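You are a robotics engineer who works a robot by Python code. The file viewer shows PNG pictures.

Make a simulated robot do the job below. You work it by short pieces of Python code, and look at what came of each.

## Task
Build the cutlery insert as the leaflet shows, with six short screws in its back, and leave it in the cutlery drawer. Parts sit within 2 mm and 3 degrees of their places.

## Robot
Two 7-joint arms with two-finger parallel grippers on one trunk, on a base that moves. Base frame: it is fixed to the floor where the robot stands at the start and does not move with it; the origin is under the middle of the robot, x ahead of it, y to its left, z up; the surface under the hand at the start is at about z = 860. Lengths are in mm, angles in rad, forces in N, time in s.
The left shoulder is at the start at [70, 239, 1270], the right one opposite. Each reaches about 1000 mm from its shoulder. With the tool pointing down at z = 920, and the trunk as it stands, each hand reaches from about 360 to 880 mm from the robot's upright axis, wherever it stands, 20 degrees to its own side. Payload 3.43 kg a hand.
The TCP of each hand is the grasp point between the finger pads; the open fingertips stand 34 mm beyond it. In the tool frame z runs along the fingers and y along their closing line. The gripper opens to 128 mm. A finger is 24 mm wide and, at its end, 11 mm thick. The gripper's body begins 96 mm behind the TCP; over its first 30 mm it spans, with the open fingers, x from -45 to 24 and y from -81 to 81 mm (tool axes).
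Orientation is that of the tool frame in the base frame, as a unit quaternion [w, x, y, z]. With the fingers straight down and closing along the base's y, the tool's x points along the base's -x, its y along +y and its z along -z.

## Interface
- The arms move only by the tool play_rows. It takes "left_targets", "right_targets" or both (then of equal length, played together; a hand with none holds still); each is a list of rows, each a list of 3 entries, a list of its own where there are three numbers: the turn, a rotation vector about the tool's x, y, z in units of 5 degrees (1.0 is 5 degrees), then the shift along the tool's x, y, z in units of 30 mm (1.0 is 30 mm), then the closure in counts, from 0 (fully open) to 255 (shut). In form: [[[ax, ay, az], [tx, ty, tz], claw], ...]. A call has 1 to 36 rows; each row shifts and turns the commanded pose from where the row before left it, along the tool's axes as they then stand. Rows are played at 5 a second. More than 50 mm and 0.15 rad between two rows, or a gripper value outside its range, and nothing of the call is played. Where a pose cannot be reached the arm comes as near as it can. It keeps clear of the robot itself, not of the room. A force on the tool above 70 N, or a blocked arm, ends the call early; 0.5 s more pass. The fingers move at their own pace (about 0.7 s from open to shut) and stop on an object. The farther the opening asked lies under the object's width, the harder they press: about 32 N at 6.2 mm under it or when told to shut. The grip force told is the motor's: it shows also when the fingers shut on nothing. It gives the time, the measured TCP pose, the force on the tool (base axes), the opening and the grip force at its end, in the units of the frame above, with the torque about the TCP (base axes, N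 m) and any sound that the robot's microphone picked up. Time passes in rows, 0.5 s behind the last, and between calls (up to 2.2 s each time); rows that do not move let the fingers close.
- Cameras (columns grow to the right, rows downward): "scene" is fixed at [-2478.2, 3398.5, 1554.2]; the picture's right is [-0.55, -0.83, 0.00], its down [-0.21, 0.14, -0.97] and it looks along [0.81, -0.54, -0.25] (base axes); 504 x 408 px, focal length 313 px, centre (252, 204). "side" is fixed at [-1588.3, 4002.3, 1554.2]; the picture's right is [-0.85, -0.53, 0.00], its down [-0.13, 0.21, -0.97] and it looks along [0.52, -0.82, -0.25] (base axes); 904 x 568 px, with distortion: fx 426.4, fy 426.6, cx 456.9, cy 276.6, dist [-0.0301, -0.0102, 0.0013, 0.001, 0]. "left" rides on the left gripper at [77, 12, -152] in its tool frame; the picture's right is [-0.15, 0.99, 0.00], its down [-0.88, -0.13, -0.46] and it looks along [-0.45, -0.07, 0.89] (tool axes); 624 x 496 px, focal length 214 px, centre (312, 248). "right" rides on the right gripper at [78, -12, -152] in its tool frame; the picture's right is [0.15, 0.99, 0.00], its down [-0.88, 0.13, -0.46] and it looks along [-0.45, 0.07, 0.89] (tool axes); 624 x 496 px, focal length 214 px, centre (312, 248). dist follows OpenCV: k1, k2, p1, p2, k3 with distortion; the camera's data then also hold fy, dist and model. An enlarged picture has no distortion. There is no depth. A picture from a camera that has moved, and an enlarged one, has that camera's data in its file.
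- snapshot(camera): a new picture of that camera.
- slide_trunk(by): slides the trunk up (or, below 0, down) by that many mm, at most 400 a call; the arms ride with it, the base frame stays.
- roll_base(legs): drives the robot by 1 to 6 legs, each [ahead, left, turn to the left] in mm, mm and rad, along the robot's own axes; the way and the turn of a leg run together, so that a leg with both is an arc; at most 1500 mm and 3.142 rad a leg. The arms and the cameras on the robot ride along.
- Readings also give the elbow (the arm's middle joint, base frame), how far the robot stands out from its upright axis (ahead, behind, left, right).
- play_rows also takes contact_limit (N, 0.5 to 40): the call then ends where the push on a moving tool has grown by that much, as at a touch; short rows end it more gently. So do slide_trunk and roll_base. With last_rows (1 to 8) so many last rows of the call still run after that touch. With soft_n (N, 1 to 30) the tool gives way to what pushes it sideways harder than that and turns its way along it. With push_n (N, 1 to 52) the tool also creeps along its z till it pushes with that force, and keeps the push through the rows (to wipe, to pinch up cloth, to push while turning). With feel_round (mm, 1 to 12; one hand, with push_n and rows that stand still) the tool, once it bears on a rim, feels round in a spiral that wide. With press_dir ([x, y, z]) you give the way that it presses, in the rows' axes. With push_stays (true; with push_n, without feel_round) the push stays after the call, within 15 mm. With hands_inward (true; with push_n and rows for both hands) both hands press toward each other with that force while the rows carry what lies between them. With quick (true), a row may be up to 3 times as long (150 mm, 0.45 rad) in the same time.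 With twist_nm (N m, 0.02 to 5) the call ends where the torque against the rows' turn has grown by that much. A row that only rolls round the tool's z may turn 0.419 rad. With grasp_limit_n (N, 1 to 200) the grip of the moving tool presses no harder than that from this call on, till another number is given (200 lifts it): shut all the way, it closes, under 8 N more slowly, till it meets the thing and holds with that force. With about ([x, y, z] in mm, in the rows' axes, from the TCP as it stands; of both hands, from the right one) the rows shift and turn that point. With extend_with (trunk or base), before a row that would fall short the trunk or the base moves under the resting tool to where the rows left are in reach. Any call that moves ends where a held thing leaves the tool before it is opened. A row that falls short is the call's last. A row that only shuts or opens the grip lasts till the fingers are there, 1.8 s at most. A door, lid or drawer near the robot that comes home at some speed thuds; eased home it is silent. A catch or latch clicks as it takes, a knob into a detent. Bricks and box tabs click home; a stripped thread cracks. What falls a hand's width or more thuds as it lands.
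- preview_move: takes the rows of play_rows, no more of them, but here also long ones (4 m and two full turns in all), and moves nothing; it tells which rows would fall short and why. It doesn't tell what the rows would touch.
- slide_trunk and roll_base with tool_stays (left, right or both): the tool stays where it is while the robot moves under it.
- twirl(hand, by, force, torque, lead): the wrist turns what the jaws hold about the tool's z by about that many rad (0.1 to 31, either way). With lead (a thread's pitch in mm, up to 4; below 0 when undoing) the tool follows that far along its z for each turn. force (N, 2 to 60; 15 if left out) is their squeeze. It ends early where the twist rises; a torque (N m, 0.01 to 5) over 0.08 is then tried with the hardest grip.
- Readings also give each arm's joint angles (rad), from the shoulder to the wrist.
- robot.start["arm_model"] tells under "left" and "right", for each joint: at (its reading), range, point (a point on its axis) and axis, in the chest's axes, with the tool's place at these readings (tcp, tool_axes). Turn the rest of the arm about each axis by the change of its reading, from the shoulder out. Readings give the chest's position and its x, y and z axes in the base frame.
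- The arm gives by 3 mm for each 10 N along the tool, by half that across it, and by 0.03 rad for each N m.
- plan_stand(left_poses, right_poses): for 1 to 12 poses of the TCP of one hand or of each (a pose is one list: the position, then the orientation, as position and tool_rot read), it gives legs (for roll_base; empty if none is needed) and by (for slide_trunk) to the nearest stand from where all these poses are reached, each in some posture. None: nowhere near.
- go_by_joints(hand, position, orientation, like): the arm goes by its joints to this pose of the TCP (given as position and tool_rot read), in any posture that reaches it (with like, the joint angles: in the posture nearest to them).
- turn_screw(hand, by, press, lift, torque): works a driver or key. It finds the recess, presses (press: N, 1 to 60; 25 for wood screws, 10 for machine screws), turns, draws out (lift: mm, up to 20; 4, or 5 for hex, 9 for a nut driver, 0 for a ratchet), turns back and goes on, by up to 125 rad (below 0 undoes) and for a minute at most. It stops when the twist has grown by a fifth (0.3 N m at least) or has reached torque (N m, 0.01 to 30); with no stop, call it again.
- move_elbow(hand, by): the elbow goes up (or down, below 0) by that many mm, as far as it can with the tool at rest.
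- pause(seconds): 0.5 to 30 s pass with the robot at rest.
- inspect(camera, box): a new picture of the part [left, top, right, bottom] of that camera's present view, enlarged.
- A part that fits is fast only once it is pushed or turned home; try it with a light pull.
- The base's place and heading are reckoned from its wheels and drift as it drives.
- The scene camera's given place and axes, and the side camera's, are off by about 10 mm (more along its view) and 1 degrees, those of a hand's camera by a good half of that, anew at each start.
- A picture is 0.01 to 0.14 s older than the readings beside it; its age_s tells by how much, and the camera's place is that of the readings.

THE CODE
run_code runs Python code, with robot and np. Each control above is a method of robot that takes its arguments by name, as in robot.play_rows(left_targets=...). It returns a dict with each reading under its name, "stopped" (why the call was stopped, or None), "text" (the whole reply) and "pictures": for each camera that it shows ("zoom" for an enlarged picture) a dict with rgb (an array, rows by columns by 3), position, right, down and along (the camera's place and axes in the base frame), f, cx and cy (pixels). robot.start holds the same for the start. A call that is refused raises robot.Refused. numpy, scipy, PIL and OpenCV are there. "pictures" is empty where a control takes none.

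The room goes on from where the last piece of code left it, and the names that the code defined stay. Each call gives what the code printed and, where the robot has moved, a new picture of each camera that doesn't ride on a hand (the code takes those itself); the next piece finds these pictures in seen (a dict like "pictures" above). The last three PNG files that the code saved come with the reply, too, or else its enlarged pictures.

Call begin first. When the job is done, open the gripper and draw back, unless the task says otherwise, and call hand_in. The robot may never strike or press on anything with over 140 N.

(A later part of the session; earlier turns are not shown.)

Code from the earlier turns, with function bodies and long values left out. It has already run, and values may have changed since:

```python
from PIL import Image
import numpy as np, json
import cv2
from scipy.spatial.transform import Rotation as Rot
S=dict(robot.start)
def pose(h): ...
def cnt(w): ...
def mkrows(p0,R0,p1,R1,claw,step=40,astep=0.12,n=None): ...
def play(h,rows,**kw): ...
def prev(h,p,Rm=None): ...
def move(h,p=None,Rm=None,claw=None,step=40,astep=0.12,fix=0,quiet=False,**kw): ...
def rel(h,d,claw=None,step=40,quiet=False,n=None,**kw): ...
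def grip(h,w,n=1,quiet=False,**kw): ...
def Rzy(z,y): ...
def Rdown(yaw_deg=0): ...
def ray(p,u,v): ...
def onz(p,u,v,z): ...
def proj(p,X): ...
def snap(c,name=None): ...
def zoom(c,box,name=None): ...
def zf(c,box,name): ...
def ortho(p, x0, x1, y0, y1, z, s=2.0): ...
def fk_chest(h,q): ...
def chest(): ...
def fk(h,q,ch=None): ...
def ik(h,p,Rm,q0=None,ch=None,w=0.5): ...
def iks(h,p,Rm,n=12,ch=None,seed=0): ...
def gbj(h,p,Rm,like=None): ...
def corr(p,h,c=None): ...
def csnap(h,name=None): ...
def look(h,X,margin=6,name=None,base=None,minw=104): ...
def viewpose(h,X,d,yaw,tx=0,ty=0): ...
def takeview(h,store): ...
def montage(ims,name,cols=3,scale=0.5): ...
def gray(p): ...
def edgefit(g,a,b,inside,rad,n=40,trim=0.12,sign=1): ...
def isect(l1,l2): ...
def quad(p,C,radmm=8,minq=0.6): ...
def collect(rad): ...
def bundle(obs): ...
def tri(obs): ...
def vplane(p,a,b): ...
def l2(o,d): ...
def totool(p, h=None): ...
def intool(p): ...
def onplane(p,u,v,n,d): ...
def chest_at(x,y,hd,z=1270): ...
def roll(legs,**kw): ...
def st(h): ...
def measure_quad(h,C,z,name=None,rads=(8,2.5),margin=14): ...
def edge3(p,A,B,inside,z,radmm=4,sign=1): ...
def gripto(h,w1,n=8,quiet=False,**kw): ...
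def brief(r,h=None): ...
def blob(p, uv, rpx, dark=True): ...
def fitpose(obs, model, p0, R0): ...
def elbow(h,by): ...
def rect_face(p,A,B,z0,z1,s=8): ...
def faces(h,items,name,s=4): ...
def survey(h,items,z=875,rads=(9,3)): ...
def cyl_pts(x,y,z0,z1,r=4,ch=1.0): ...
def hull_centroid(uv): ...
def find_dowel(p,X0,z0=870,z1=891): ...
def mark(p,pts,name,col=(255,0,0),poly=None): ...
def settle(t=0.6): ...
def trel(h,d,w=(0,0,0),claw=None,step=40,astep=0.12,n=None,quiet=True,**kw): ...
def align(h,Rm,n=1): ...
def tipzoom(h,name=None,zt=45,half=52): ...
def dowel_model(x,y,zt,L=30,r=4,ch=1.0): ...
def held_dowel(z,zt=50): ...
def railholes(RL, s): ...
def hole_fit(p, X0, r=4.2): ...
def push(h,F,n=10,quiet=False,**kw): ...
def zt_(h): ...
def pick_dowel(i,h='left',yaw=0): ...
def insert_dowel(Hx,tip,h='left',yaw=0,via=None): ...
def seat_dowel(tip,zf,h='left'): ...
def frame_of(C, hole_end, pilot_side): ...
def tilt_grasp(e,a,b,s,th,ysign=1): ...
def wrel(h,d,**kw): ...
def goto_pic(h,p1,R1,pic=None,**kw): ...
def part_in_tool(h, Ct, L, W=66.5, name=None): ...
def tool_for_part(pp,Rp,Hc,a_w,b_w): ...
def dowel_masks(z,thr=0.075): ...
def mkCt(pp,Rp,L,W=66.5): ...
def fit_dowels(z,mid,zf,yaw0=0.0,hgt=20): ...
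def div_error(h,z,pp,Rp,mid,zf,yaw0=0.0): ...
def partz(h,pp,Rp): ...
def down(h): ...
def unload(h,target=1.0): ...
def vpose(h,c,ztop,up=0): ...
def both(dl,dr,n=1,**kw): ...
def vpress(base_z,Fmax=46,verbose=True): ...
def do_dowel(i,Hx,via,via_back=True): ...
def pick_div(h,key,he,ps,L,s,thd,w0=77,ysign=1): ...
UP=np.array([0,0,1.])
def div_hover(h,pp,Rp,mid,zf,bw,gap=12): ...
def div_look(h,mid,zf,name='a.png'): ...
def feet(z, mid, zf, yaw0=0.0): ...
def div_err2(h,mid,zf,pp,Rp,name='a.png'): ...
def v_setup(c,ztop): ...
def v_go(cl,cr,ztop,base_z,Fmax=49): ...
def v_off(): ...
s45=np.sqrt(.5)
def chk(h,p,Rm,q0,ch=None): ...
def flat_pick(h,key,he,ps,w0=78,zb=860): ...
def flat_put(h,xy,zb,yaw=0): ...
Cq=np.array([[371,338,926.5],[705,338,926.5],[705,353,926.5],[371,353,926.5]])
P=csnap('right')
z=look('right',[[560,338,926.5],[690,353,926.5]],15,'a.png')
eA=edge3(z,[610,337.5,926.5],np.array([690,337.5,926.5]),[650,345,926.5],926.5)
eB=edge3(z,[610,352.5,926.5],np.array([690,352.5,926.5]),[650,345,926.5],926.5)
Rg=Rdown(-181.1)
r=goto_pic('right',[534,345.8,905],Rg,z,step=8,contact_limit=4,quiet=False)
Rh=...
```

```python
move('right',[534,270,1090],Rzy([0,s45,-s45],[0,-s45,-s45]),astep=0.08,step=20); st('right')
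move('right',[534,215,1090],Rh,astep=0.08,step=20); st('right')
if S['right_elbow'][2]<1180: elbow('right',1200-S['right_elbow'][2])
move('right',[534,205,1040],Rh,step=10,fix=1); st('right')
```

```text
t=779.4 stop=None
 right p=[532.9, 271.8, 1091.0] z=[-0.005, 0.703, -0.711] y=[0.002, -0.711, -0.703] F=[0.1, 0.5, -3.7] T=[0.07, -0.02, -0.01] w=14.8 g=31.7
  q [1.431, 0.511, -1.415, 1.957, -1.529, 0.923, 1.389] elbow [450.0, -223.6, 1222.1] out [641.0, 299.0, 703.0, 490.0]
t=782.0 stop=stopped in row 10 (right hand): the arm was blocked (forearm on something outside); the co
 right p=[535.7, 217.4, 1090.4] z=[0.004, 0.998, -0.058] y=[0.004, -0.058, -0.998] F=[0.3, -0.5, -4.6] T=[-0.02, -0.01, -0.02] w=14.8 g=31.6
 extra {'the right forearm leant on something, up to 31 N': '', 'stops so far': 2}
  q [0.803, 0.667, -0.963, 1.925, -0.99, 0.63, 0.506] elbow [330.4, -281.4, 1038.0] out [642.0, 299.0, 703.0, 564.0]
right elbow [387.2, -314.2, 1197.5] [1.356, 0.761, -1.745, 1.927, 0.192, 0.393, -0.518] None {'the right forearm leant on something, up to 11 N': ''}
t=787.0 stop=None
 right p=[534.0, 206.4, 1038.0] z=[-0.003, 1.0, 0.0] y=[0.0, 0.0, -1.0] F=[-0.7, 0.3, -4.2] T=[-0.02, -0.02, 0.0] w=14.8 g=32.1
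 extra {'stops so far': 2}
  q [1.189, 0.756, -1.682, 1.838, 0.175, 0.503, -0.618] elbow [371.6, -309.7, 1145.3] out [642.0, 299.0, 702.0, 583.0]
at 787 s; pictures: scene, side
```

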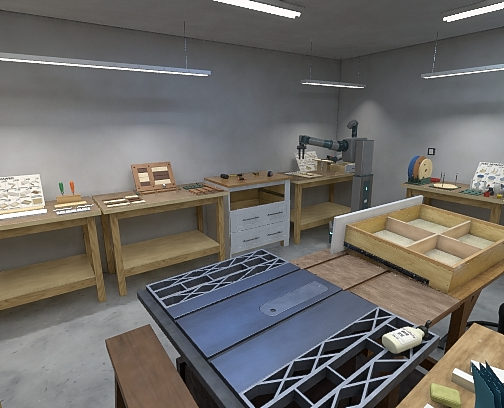

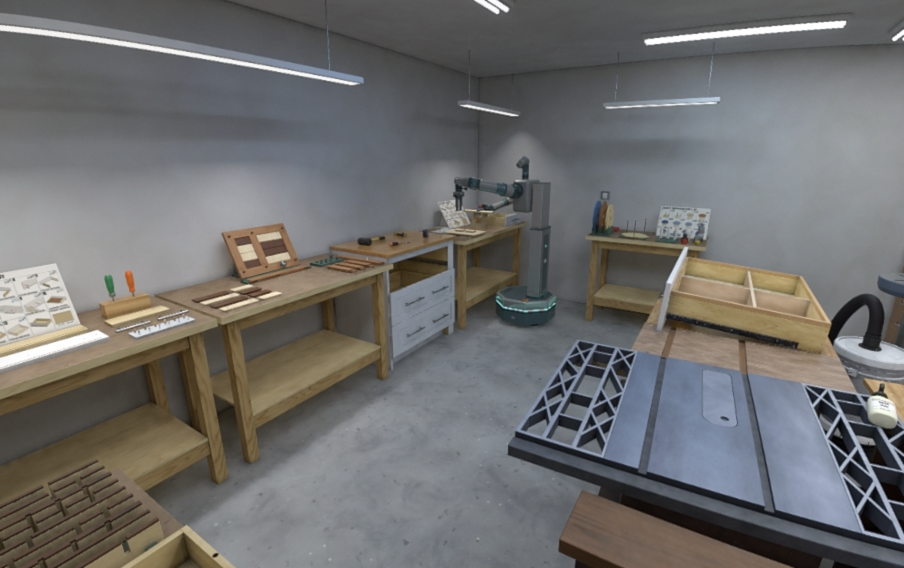

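```python
NST=2
def smove(h,p,Rm=None,claw=None,zmin=1170,chunk=70,achunk=0.2,step=35,verbose=False):
    p0,R0=pose(h); p=np.array(p,float)
    if Rm is None: Rm=R0
    w=Rot.from_matrix(R0.T@Rm).as_rotvec(); n=int(max(1,np.ceil(np.linalg.norm(p-p0)/chunk),np.ceil(np.linalg.norm(w)/achunk)))
    for k in range(n):
        if S[h+'_elbow'][2]<zmin: elbow(h,zmin+50-S[h+'_elbow'][2])
        if h=='right' and S['right_elbow'][1]<-405: elbow(h,70)
        r=move(h,p0+(p-p0)*(k+1)/n,R0@Rot.from_rotvec(w*(k+1)/n).as_matrix(),claw=claw,step=step,astep=0.08,quiet=True)
        if verbose: print(r[h+'_position'],r[h+'_elbow'])
        bad=[k_ for k_ in r if 'leant' in k_ or 'out of reach' in k_]
        if r['stopped'] or bad: brief(r,h); raise RuntimeError('smove stopped')
    return r
elbow('right',60)
r=wrel('right',[0,0,-24],step=1,contact_limit=4,quiet=False); st('right')
wrel('right',[0,0,-0.5]); gripto('right',45,5); settle(); P=csnap('right','a.png')
```

```text
right elbow [403.1, -296.7, 1209.7] [1.429, 0.707, -2.023, 1.843, 0.641, 0.583, -1.002] None {}
t=793.7 stop=stopped in row 24 (right hand): the force on the tool changed by as much as was asked; the
 right p=[535.0, 206.3, 1020.9] z=[-0.003, 1.0, 0.0] y=[0.0, 0.0, -1.0] F=[1.1, -0.8, -2.9] T=[-0.02, -0.08, -0.04] w=14.8 g=32.2
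  q [1.391, 0.695, -2.025, 1.808, 0.627, 0.607, -1.025] elbow [400.7, -292.2, 1194.9] out [642.0, 299.0, 702.0, 574.0]
t=797.6 stop=None
 right p=[533.6, 205.0, 1019.9] z=[-0.001, 1.0, -0.006] y=[-0.001, -0.006, -1.0] F=[-0.1, 0.0, 0.3] T=[0.01, 0.01, -0.01] w=44.8 g=0.1
 extra {'left_mean force': [-0.02, -0.03, 0.08], 'right_mean force': [-0.01, 0.14, -0.61]}
at 798 s; pictures: scene, side, a.png
```

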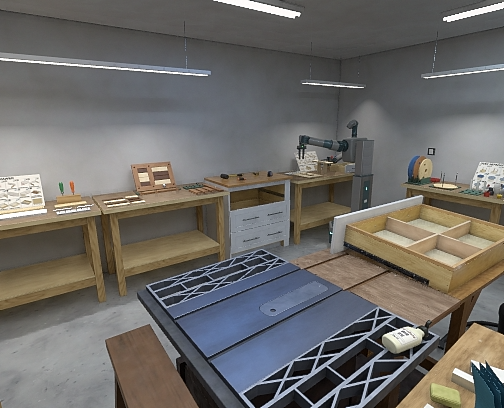

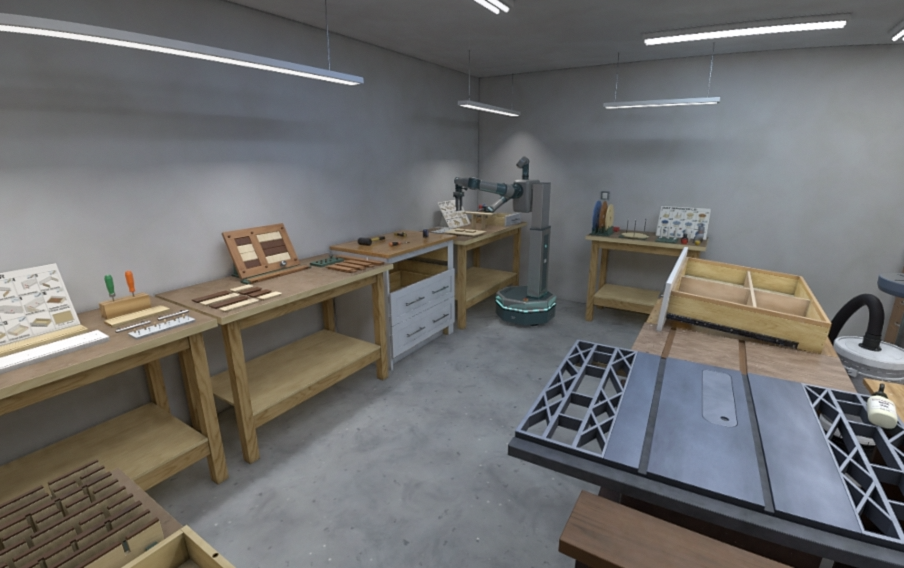

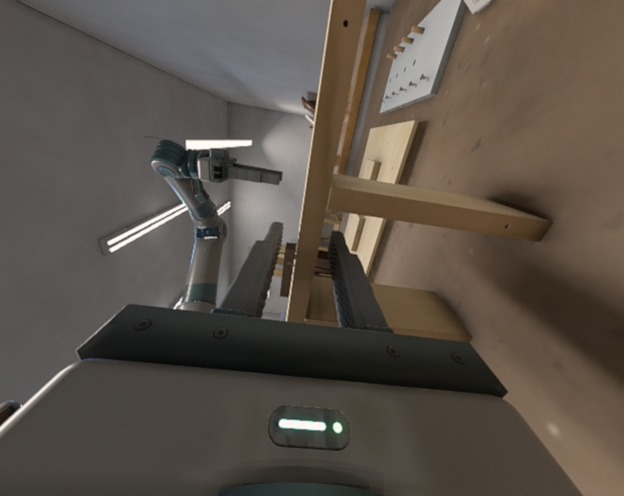

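```python
gripto('right',80,3,quiet=True)
R12=Rzy([0,0.978,-0.208],[0,0,-1])
smove('right',[534,190,1030],R12,verbose=True); smove('right',[534,135,1034],R12,verbose=True)
smove('right',[534,120,1110],R12,verbose=True)
smove('right',[540,60,1160],Rzy([0,0.4,-0.9],[0.7,-0.7,0]),verbose=True)
smove('right',[560,-100,1200],Rdown(-45),claw=0,verbose=False); smove('right',[560,-120,1200],Rdown(0)); st('right'); settle()
P=csnap('right','a.png')
for uv in [(322,238),(140,212)]: print(onz(P,*uv,963))
```

```text
[535.1, 197.9, 1024.3] [400.8, -300.2, 1222.5]
[532.2, 190.0, 1028.9] [405.2, -300.8, 1261.1]
[535.5, 134.0, 1034.6] [381.3, -330.2, 1278.1]
[535.0, 128.2, 1073.6] [368.8, -339.3, 1305.5]
[532.6, 118.7, 1109.3] [356.3, -352.1, 1326.5]
[533.1, 110.9, 1115.9] [356.2, -347.9, 1354.2]
[535.0, 101.6, 1124.3] [353.2, -334.8, 1386.4]
[538.0, 94.3, 1131.8] [349.4, -330.2, 1404.6]
[535.9, 86.4, 1138.4] [348.3, -321.1, 1435.0]
[538.1, 76.9, 1143.6] [345.5, -314.0, 1446.6]
[539.6, 68.3, 1154.5] [340.3, -306.5, 1464.3]
[539.4, 59.3, 1160.1] [342.4, -302.3, 1469.0]
  q [2.159, 0.895, -1.946, 1.831, -1.211, 1.574, -2.274] elbow [310.8, -356.6, 1422.0] out [620.0, 299.0, 701.0, 637.0]
[647.28 -83.68 963.  ]
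[ 644.37 -436.45  963.  ]
at 827 s; pictures: scene, side, a.png
```

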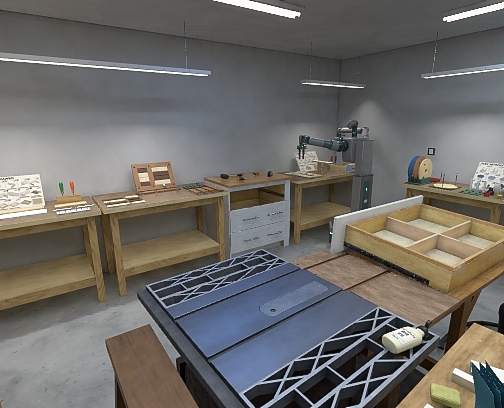

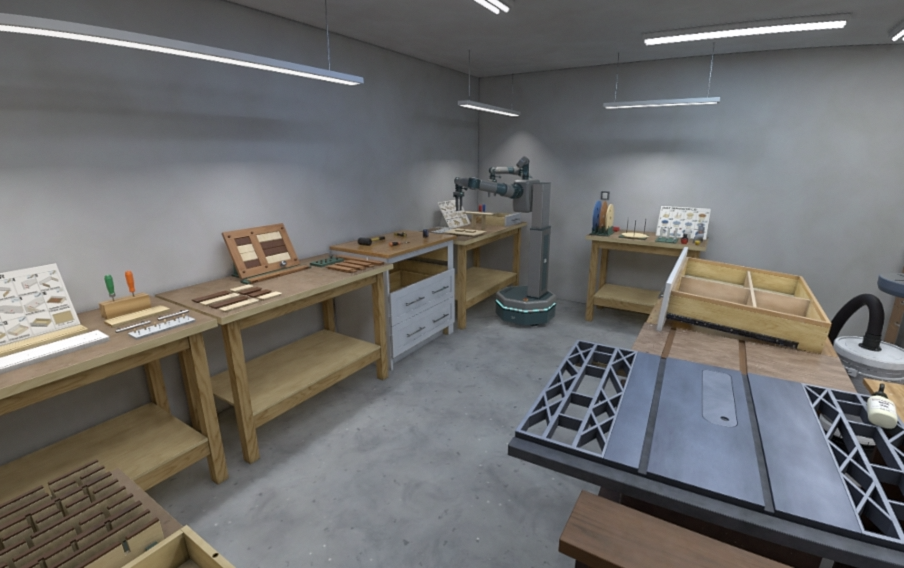

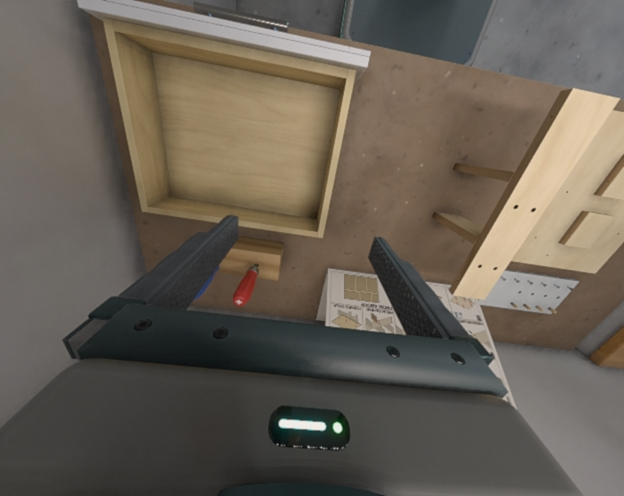

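```python
HB=np.array([onz(P,u,v,1029) for u,v in[(479.5,266.5),(496,268),(516,207.5),(534,210)]]); print(HB)
def seat_dowel(tip,zf,h='left',lean=0):
    kw={}
    if lean: kw['press_dir']=[float(x) for x in pose(h)[1].T@np.array([-lean,0,-1.])/np.hypot(lean,1)]
    r=push(h,14,10,quiet=True,**kw); dep=zf+tip[2]-zt_(h); print(' after 14 N depth',round(dep,1),r[h+'_force'])
    if dep<3.5: return False
    unload(h); gripto(h,20,3,quiet=True)
    trel(h,[tip[0]+0.5,0,-(zf+30+34+1-zt_(h))],step=10); gripto(h,0,2,quiet=True)
    r=trel(h,[0,0,14],step=1,contact_limit=3); z0=zt_(h)
    push(h,22,6,quiet=True,**kw); r=push(h,30,8,quiet=True,**kw); print(' pressed: proud',round(z0-34-zf,1),'->',round(zt_(h)-34-zf,1),r[h+'_force'],r[h+'_position'])
    unload(h); trel(h,[0,0,-40],step=12)
    return True
move('left',[680,560,1060],Rdown(0),quiet=True)
TIP,z=pick_dowel(4)
move('left',[720,500,1060],Rdown(0),quiet=True); move('left',[640,330,1150],Rdown(0),quiet=True)
dep,X=insert_dowel(HB[0]+[-2,0,0],TIP); st('left')
z=tipzoom('left','a.png',50)
```

```text
[[ 632.12  198.87 1029.  ]
 [ 630.74  229.94 1029.  ]
 [ 521.67  201.17 1029.  ]
 [ 521.27  231.56 1029.  ]]
picked 4 e [-0.25 -0.66 -0.15] tip [-1.67 -0.8  49.47] w 6.5
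 hole [ 627.46  199.58 1029.  ] 3.89 0.7916666666666666 resid [ 0.1  -0.21 -0.08] it 3
 touch depth 5.7 [1.7, 0.2, 0.6]
  q [1.841, 0.22, -1.881, 1.51, 1.848, -1.34, 1.216] elbow [474.9, 500.0, 1379.0] out [682.0, 299.0, 378.0, 640.0]
at 859 s; pictures: scene, side, a.png
```

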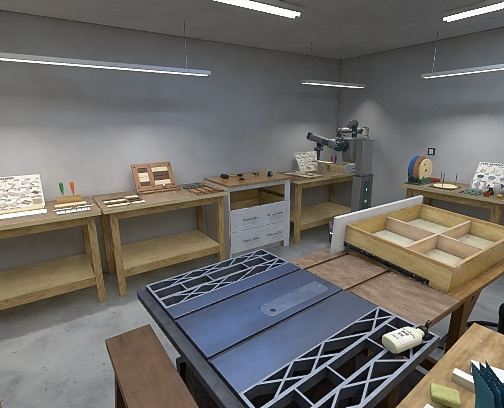

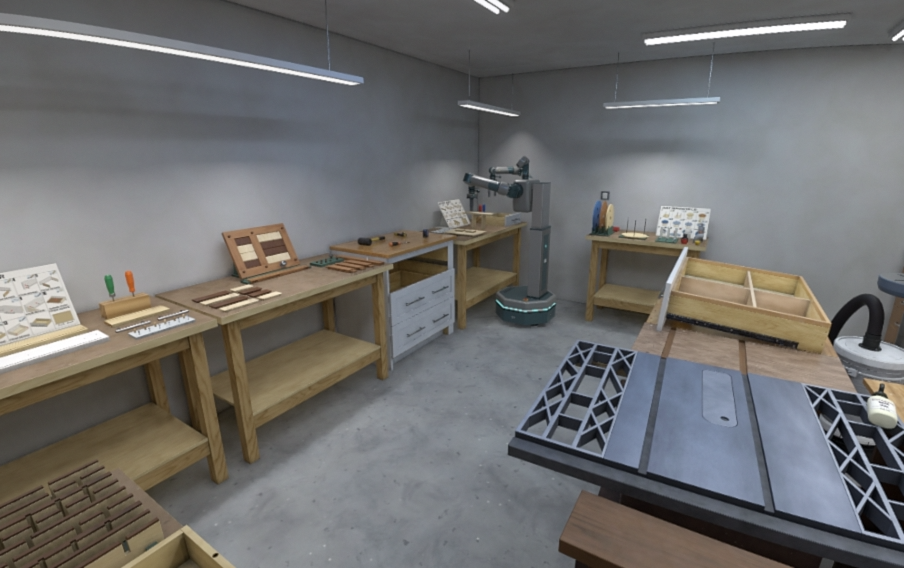

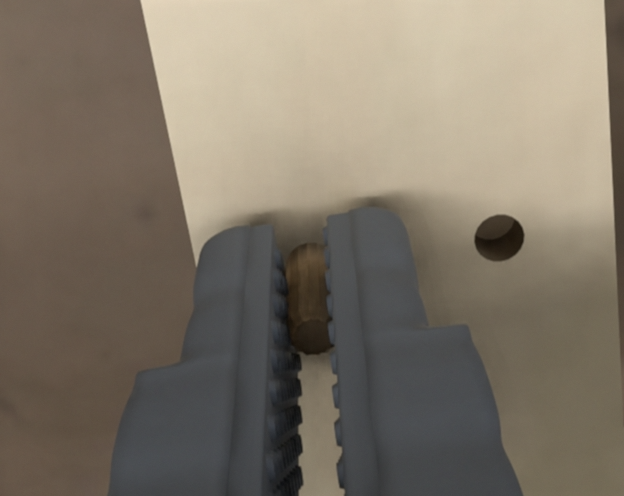

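```python
def lean_dir(h,lean): return [float(x) for x in pose(h)[1].T@np.array([-lean,0,-1.])/np.hypot(lean,1)]
def watch(): return look('right',[[370,200,1029],[560,200,860],[470,200,860]],6)
w0=watch()
r=push('left',14,10,press_dir=lean_dir('left',0.15)); w1=watch()
Image.fromarray(np.hstack([w0['rgb'],w1['rgb']])).save('a.png')
print(cv2.phaseCorrelate(gray(w0)[:250,300:],gray(w1)[:250,300:]),1029+TIP[2]-zt_('left'))
```

```text
t=861.2 stop=None
 left p=[625.6, 201.1, 1068.0] z=[0.01, -0.002, -1.0] y=[0.0, 1.0, -0.002] F=[2.1, 0.7, 12.6] T=[0.01, -0.04, 0.03] w=6.5 g=24.3
 extra {'left_mean force': [2.41, -0.16, 10.67], 'right_mean force': [-0.08, -0.25, 0.04]}
((-0.6972261874515198, -6.308156232068427), 0.5735534745862735) 10.471328630916105
at 861 s; pictures: scene, side, a.png
```

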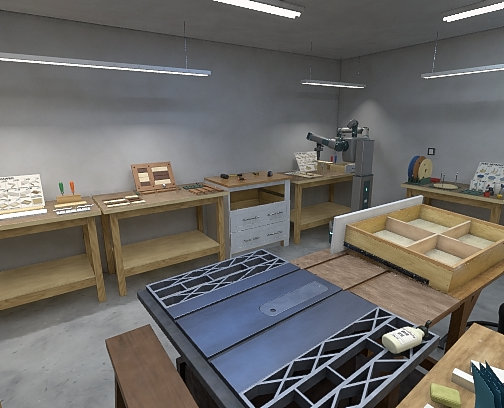

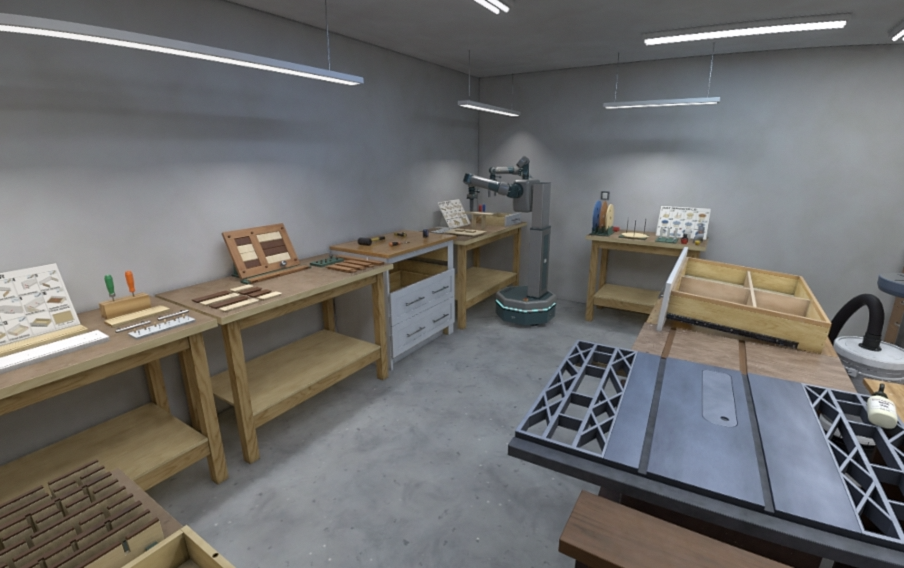

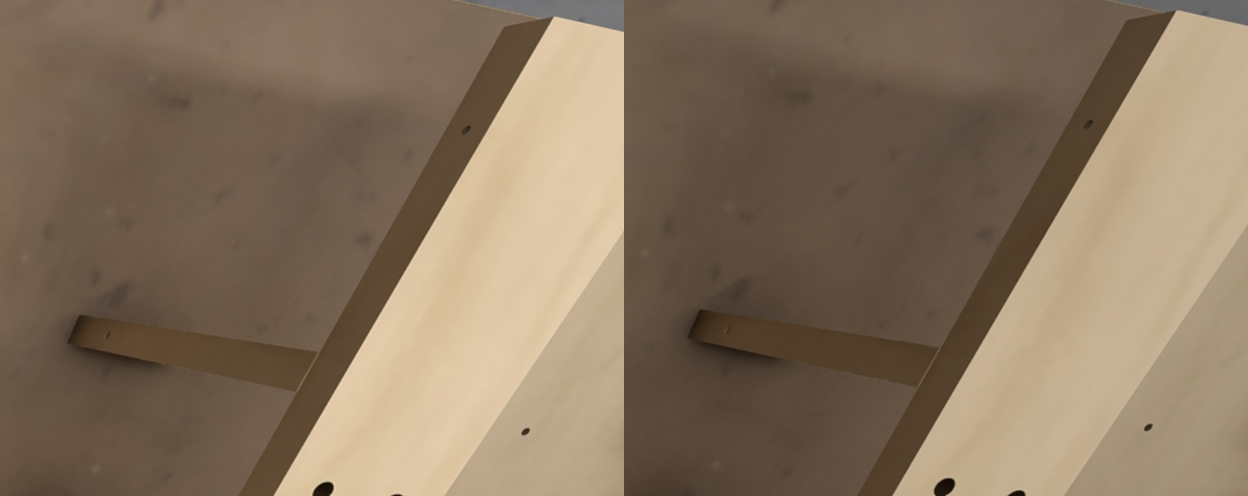

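```python
ok=seat_dowel(TIP,1029,lean=0.17); print(ok)
def do_dowel_b(i,Hx,lean,up=1150):
    move('left',[640,330,up],Rdown(0),quiet=True); move('left',[700,520,1080],Rdown(0),quiet=True)
    tip,z=pick_dowel(i)
    move('left',[720,500,1060],Rdown(0),quiet=True); move('left',[Hx[0],370,up],Rdown(0),quiet=True)
    dep,X=insert_dowel(np.array(Hx,float),tip)
    if dep<2.5:
        print('not entered?'); tipzoom('left','a.png',50); return False,tip,X
    ok=seat_dowel(tip,Hx[2],lean=lean); return ok,tip,X
if ok:
    ok,TIP,X=do_dowel_b(5,[627.5,230,1027],0.17); print(ok)
    if ok: gripto('left',60,2,quiet=True); settle(); z=look('left',[[627,199,1039],[627,230,1039]],8,'a.png')
```

```text
after 14 N depth 11.0 [4.4, -0.7, 13.7]
 pressed: proud 20.9 -> 18.4 [4.1, 1.9, 29.1] [627.0, 200.8, 1081.4]
True
picked 5 e [ 0.55 -0.04  1.11] tip [-0.44 -0.8  50.71] w 6.3
 hole [ 627.14  231.56 1027.  ] 3.91 0.6458333333333334 resid [-0.43 -0.24 -1.36] it 1
 touch depth 3.9 [1.3, 0.9, 0.0]
 after 14 N depth 8.4 [4.5, 1.8, 12.2]
 pressed: proud 22.9 -> 21.1 [5.8, 1.9, 29.2] [624.8, 233.0, 1082.1]
True
at 930 s; pictures: scene, side, a.png
```

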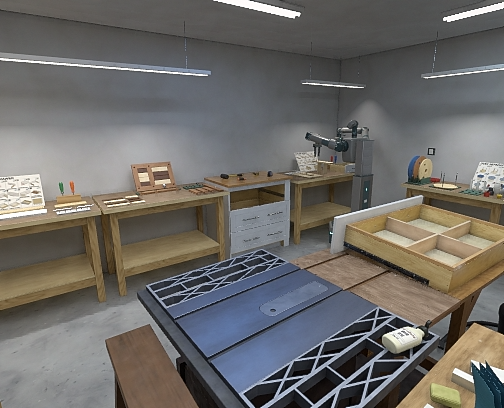

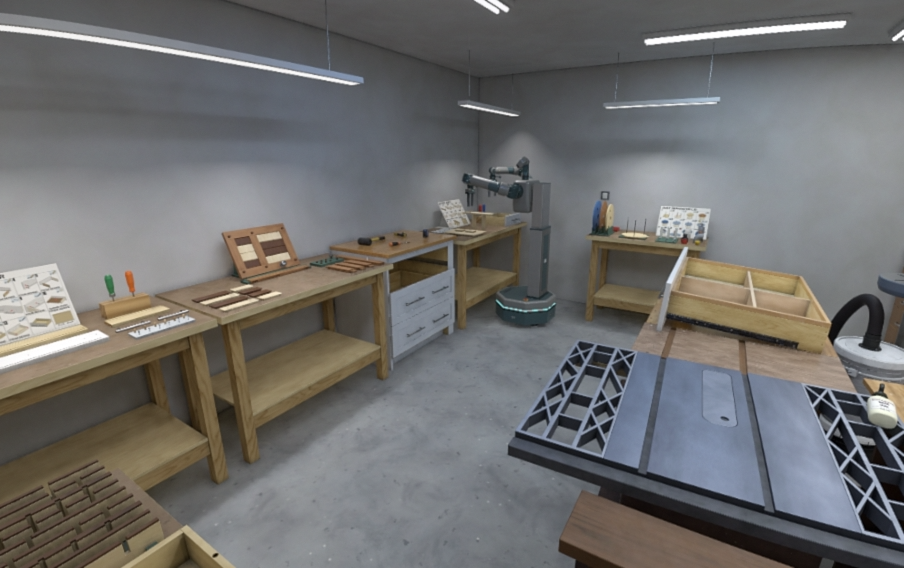

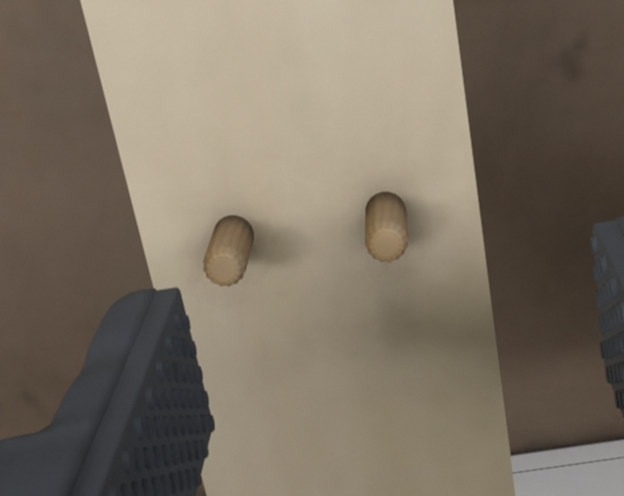

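```python
def pick_short(h,c,zb=882,s=52,thd=35,L=83.3):
    th=np.radians(thd); a=np.array([1,0.006,0]); b=np.cross([0,0,1],a); e=np.r_[c,zb+15]-a*L/2
    pg,Rg=tilt_grasp(e,a,b,s,th); pg=pg+[0,0,zb-860]
    move(h,pg+[0,0,110],Rg,claw=cnt(88),quiet=True); move(h,pg+[0,0,25],Rg,fix=1,quiet=True); st(h); settle()
    Cw=np.array([e-b*33.25,e+b*33.25,e+b*33.25+a*L,e-b*33.25+a*L])
    z=look(h,Cw,14); mark(z,Cw,'b.png')
    C,zr,ok=measure_quad(h,Cw,zb+15,rads=(5,2.5)); print((C-Cw).ravel(),ok)
    return Cw,C,zr,pg,Rg
move('left',[640,330,1150],Rdown(0),quiet=True)
Cw,C,zr,pg,Rg=pick_short('left',[561.4,533.8])
```

```text
q [1.527, 0.627, -1.88, 1.161, 1.967, -1.785, 0.511] elbow [427.8, 663.3, 1242.1] out [799.0, 299.0, 546.0, 638.0]
[-0.67  0.3   0.    0.23 -0.48  0.   -0.52 -1.27  0.   -1.33 -0.72  0.  ] [True, True, True, True]
at 936 s; pictures: scene, side, b.png
```

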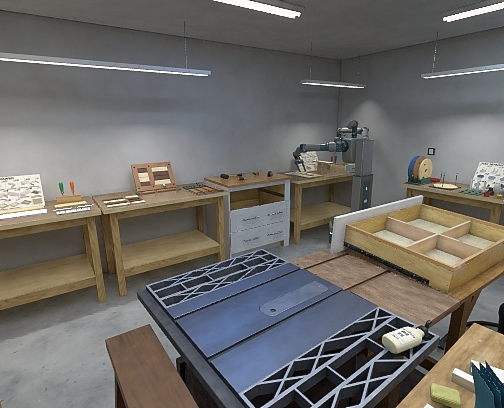

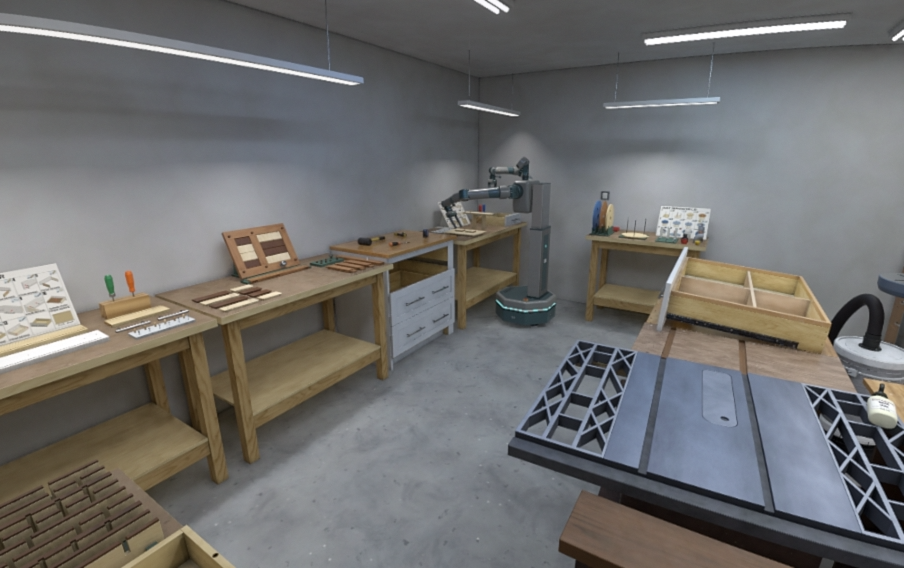

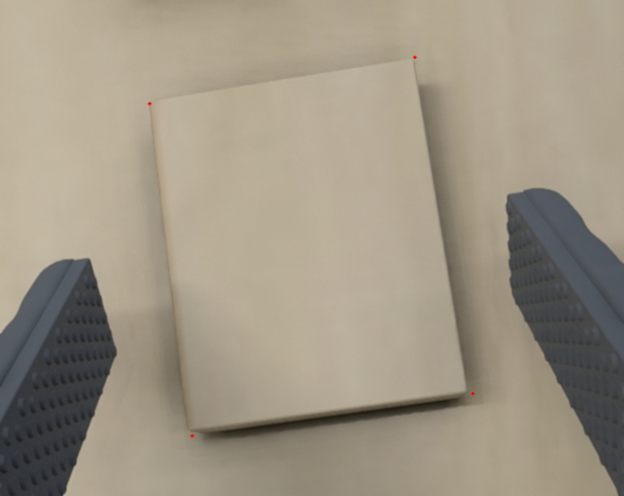

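```python
def finish_short(h,Cw,C,zr,pg,Rg,L=83.3):
    off=(C-Cw).mean(0); off[2]=0
    goto_pic(h,pg+off+[0,0,8],Rg,zr,step=8)
    r=wrel(h,[0,0,-13],step=0.8,contact_limit=2.5,quiet=False)
    wrel(h,[0,0,1.0]); gripto(h,65,6,quiet=True); gripto(h,50,2); settle()
    p0,R0=totool(csnap(h)); Ct=(Cw+off-p0)@R0; print('expected end',(Ct[0]+Ct[1])/2)
    wrel(h,[0,0,60],step=10)
    move(h,[520,370,1010],Rg,quiet=True); settle()
    return part_in_tool(h,Ct,L,name='b.png')
Ct,pp,Rp=finish_short('left',Cw,C,zr,pg,Rg)
```

```text
t=940.0 stop=stopped in row 12 (left hand): the force on the tool changed by as much as was asked; the 
 left p=[588.5, 532.5, 915.9] z=[-0.574, -0.003, -0.819] y=[-0.004, 1.0, -0.001] F=[-0.7, 0.3, 0.3] T=[-0.02, -0.03, -0.02] w=88.0 g=0.2
t=944.1 stop=None
 left p=[590.3, 533.5, 917.9] z=[-0.576, -0.002, -0.817] y=[-0.001, 1.0, -0.002] F=[0.2, 0.8, 0.5] T=[0.01, 0.0, -0.03] w=65.5 g=30.6
 extra {'left_mean force': [0.09, 0.01, -0.18], 'right_mean force': [0.0, 0.28, -0.05]}
expected end [43.8  -0.05 58.33]
 in tool: end [44.07 -0.58 59.14] a [-0.8172, -0.0059, -0.5763] b [-0.0112, 0.9999, 0.0057] res 0.17 4
at 949 s; pictures: scene, side, b.png
```

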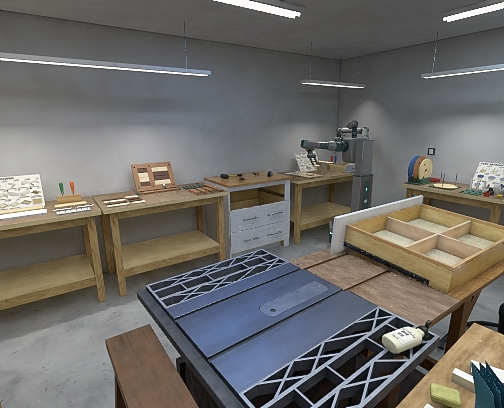

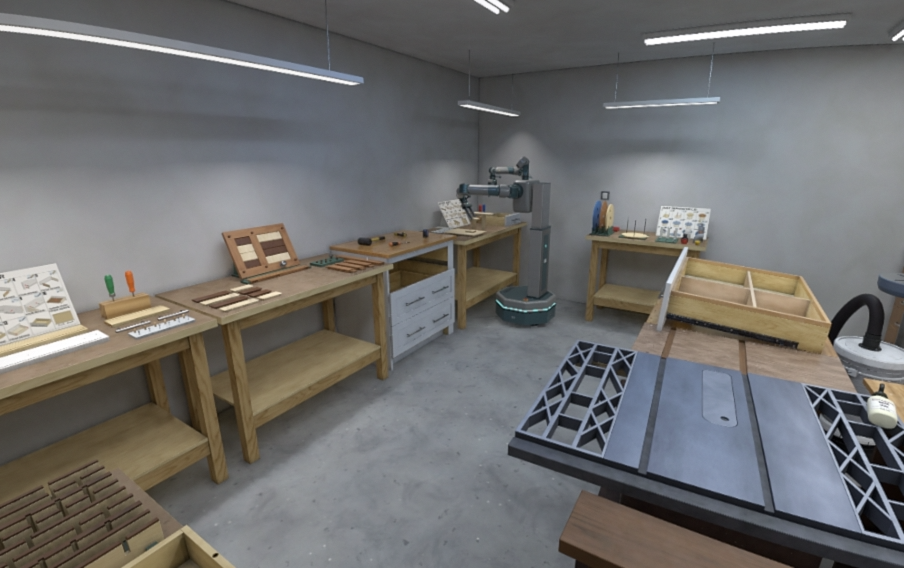

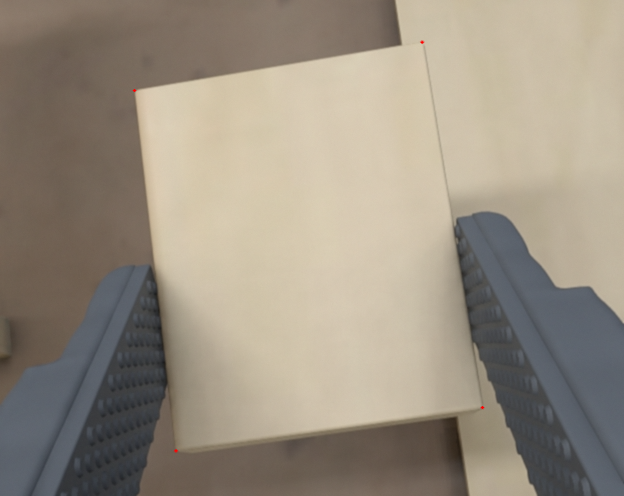

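```python
ZF=1028.5; MID=np.array([627,215.5])
pt,Rt=div_hover('left',pp,Rp,MID,ZF,[0.01,1,0],14); print(pt)
move('left',[540,380,1170],Rg,quiet=True)
smove('left',pt+[0,150,50],Rt); st('left')
move('left',pt+[0,0,30],Rt,step=25,quiet=True); move('left',pt,Rt,step=10); st('left')
Ro=Rzy([0,0.75,-0.66],[1,0,0])
smove('right',[600,-60,1160],Rdown(-60)); smove('right',[638,0,1060],Ro); st('right'); settle()
zl=div_look('left',MID,ZF)
m,P,t,Rw=div_error('left',zl,pp,Rp,MID,ZF); print(proj(intool(zl),Ct[:2]))
zo=look('right',[[627,182,ZF],[627,230,ZF+20],[627,182,ZF+70]],8,'b.png')
```

```text
[ 596.56  216.54 1132.6 ]
  q [1.958, 0.723, -1.847, 2.409, 0.798, -1.485, 1.787] elbow [383.9, 698.5, 1387.5] out [637.0, 299.0, 575.0, 638.0]
t=964.2 stop=None
 left p=[596.7, 216.6, 1132.4] z=[0.819, -0.003, -0.573] y=[0.0, 1.0, -0.004] F=[-0.3, 0.4, -0.8] T=[0.0, -0.03, 0.01] w=65.5 g=30.4
  q [1.829, 0.291, -1.848, 2.241, 0.75, -1.655, 2.019] elbow [470.4, 533.4, 1370.7] out [637.0, 299.0, 409.0, 639.0]
  q [1.689, 0.892, -1.878, 1.583, -0.677, 0.927, -1.269] elbow [358.1, -354.3, 1289.3] out [727.0, 299.0, 409.0, 636.0]
 dowels [626.43 201.69 627.3  231.99] sp 30.31 part [ 626.15  215.1  1064.05] err [0.71 1.74] yaw dowels -1.64 part -0.42 a [-0.006, -0.003, 1.0]
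[[119.11 339.44]
 [543.77 268.15]]
at 979 s; pictures: scene, side, a.png, b.png
```

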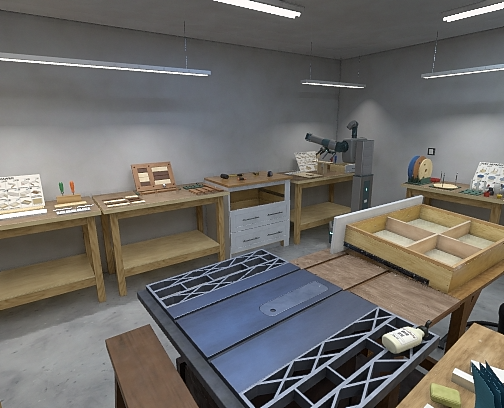

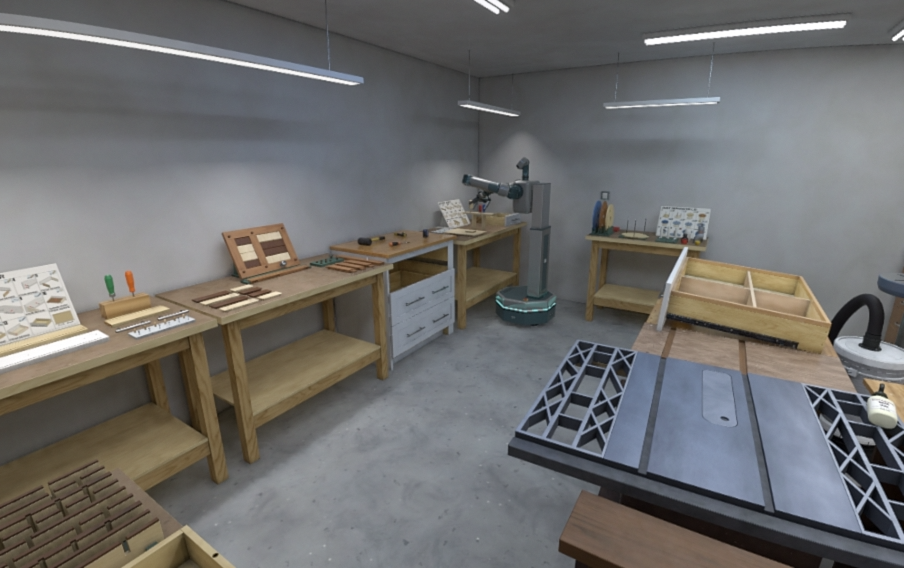

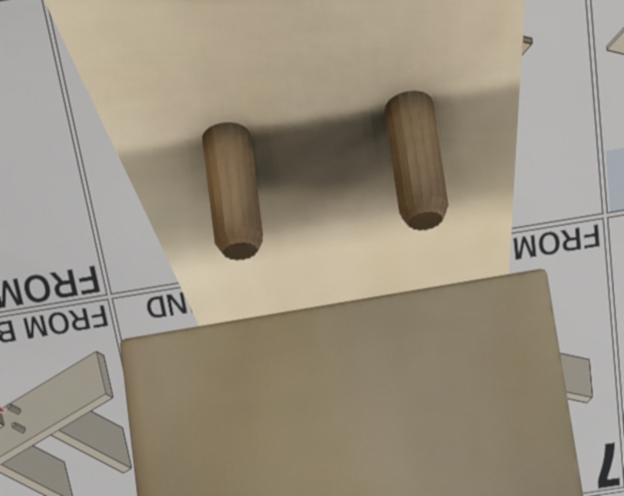

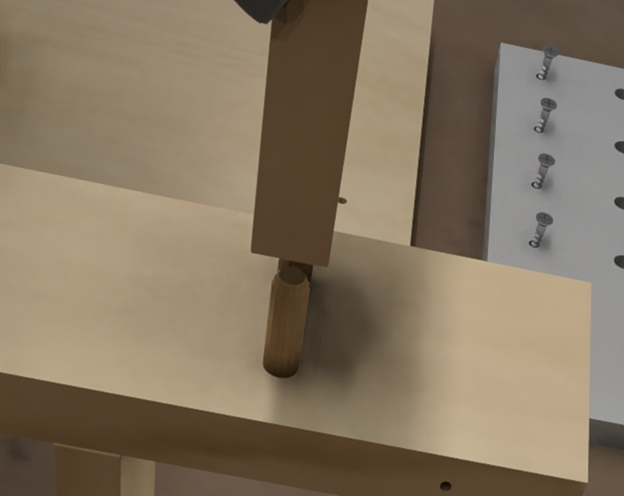

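```python
def side_err(zo,c1,c2,dtop,yedge,ydow):
    A=onplane(zo,*c1,[0,1,0],yedge);B=onplane(zo,*c2,[0,1,0],yedge);D=onplane(zo,*dtop,[0,1,0],ydow); print(' divider',A,B,'dowel',D,'dx',round(D[0]-(A[0]+B[0])/2,2)); return D[0]-(A[0]+B[0])/2
er=edge3(zo,[590,182,ZF],np.array([670,182,ZF]),[627,215,ZF],ZF); print(er)
dx=side_err(zo,(251,252),(328,266),(292,275),er[0][1]-1.7,er[0][1]+18)
p0,R0=totool(zl); goto_pic('left',p0+[dx,1.5,-8],Rt,zl,step=2); settle()
zl=div_look('left',MID,ZF); m,P,t,Rw=div_error('left',zl,pp,Rp,MID,ZF)
zo=look('right',[[627,182,ZF],[627,230,ZF+20],[627,182,ZF+70]],8,'b.png')
```

```text
(array([ 629.66,  184.09, 1028.5 ]), array([ 1.  , -0.02,  0.  ]), np.float64(1.0))
 divider [ 616.03  182.39 1065.35] [ 630.77  182.39 1065.35] dowel [ 623.95  202.09 1049.03] dx 0.55
 dowels [626.45 200.52 627.43 230.77] sp 30.26 part [ 626.81  213.44 1055.18] err [0.13 2.21] yaw dowels -1.86 part -0.48 a [0.001, 0.003, 1.0]
at 981 s; pictures: scene, side, a.png, b.png
```

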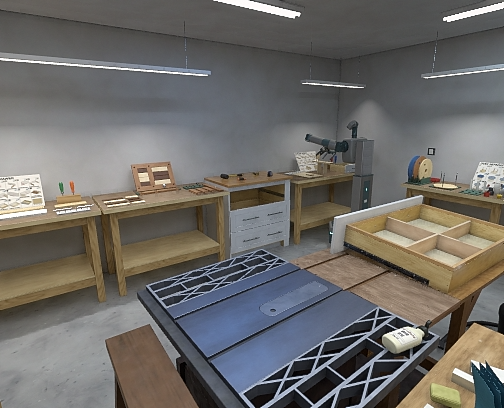

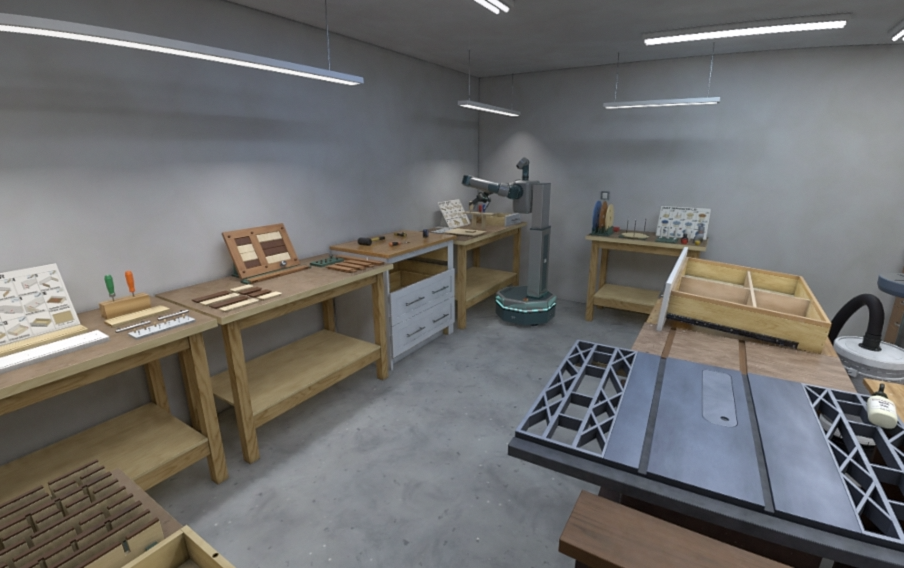

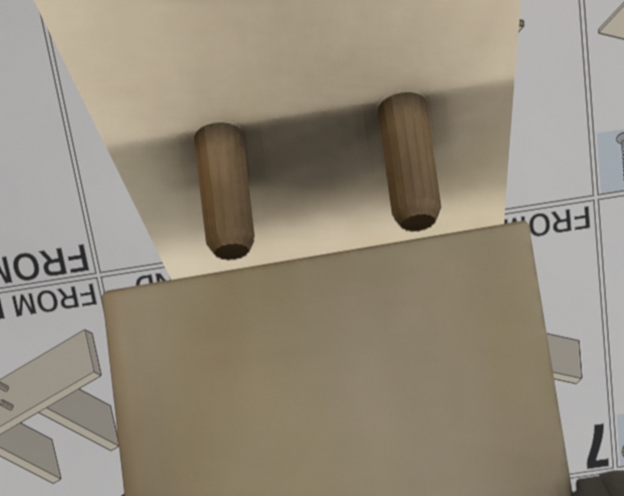

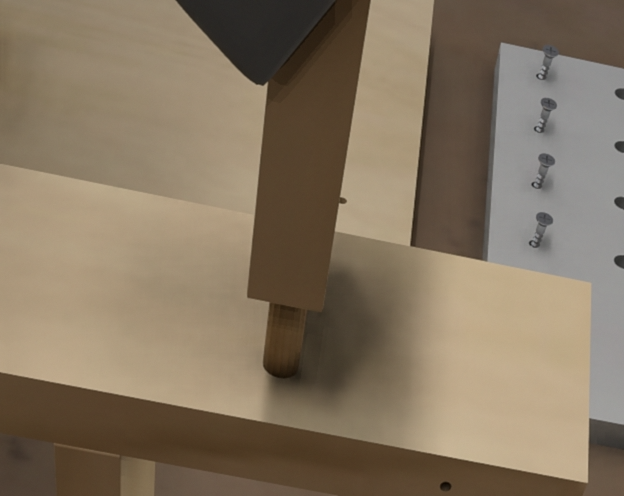

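```python
def div_servo(h,pp,Rp,MID,ZF,yaw_deg,gap=6,xbias=0,nit=5):
    bw=np.array([-np.sin(np.radians(yaw_deg)),np.cos(np.radians(yaw_deg)),0])
    for it in range(nit):
        zl=div_look(h,MID,ZF); m,P,t,Rw=div_error(h,zl,pp,Rp,MID,ZF); e=m+[xbias,0]-P[:2]
        if abs(e[0])<0.6 and abs(e[1])<0.45 and it>0: break
        pt,Rt=tool_for_part(pp,Rp,np.r_[P[:2]+0.8*e,ZF+20+gap],UP,bw)
        p0,R0=totool(zl)
        if it>0: pt,Rt=p0+np.r_[0.8*e,0],R0
        goto_pic(h,pt,Rt,zl,step=2); settle()
    return e
e=div_servo('left',pp,Rp,MID,ZF,-1.3,gap=7)
zo=look('right',[[627,182,ZF],[627,230,ZF+20],[627,182,ZF+70]],8,'b.png')
```

```text
dowels [626.45 200.52 627.35 230.79] sp 30.28 part [ 626.81  213.44 1055.18] err [0.09 2.22] yaw dowels -1.72 part -0.48 a [0.001, 0.003, 1.0]
 dowels [625.03 201.35 625.88 231.48] sp 30.14 part [ 626.41  216.12 1055.57] err [-0.95  0.3 ] yaw dowels -1.6 part -1.22 a [0.003, 0.0, 1.0]
 dowels [624.84 201.54 625.68 231.48] sp 29.95 part [ 626.8   217.36 1054.67] err [-1.54 -0.85] yaw dowels -1.6 part -1.22 a [0.003, 0.001, 1.0]
 dowels [625.29 201.47 626.17 231.47] sp 30.02 part [ 626.29  217.42 1054.79] err [-0.56 -0.95] yaw dowels -1.67 part -1.3 a [0.003, 0.001, 1.0]
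 dowels [627.11 199.97 627.84 230.25] sp 30.28 part [ 625.54  215.36 1055.42] err [ 1.94 -0.25] yaw dowels -1.38 part -1.35 a [0.003, 0.001, 1.0]
at 988 s; pictures: scene, side, a.png, b.png
```

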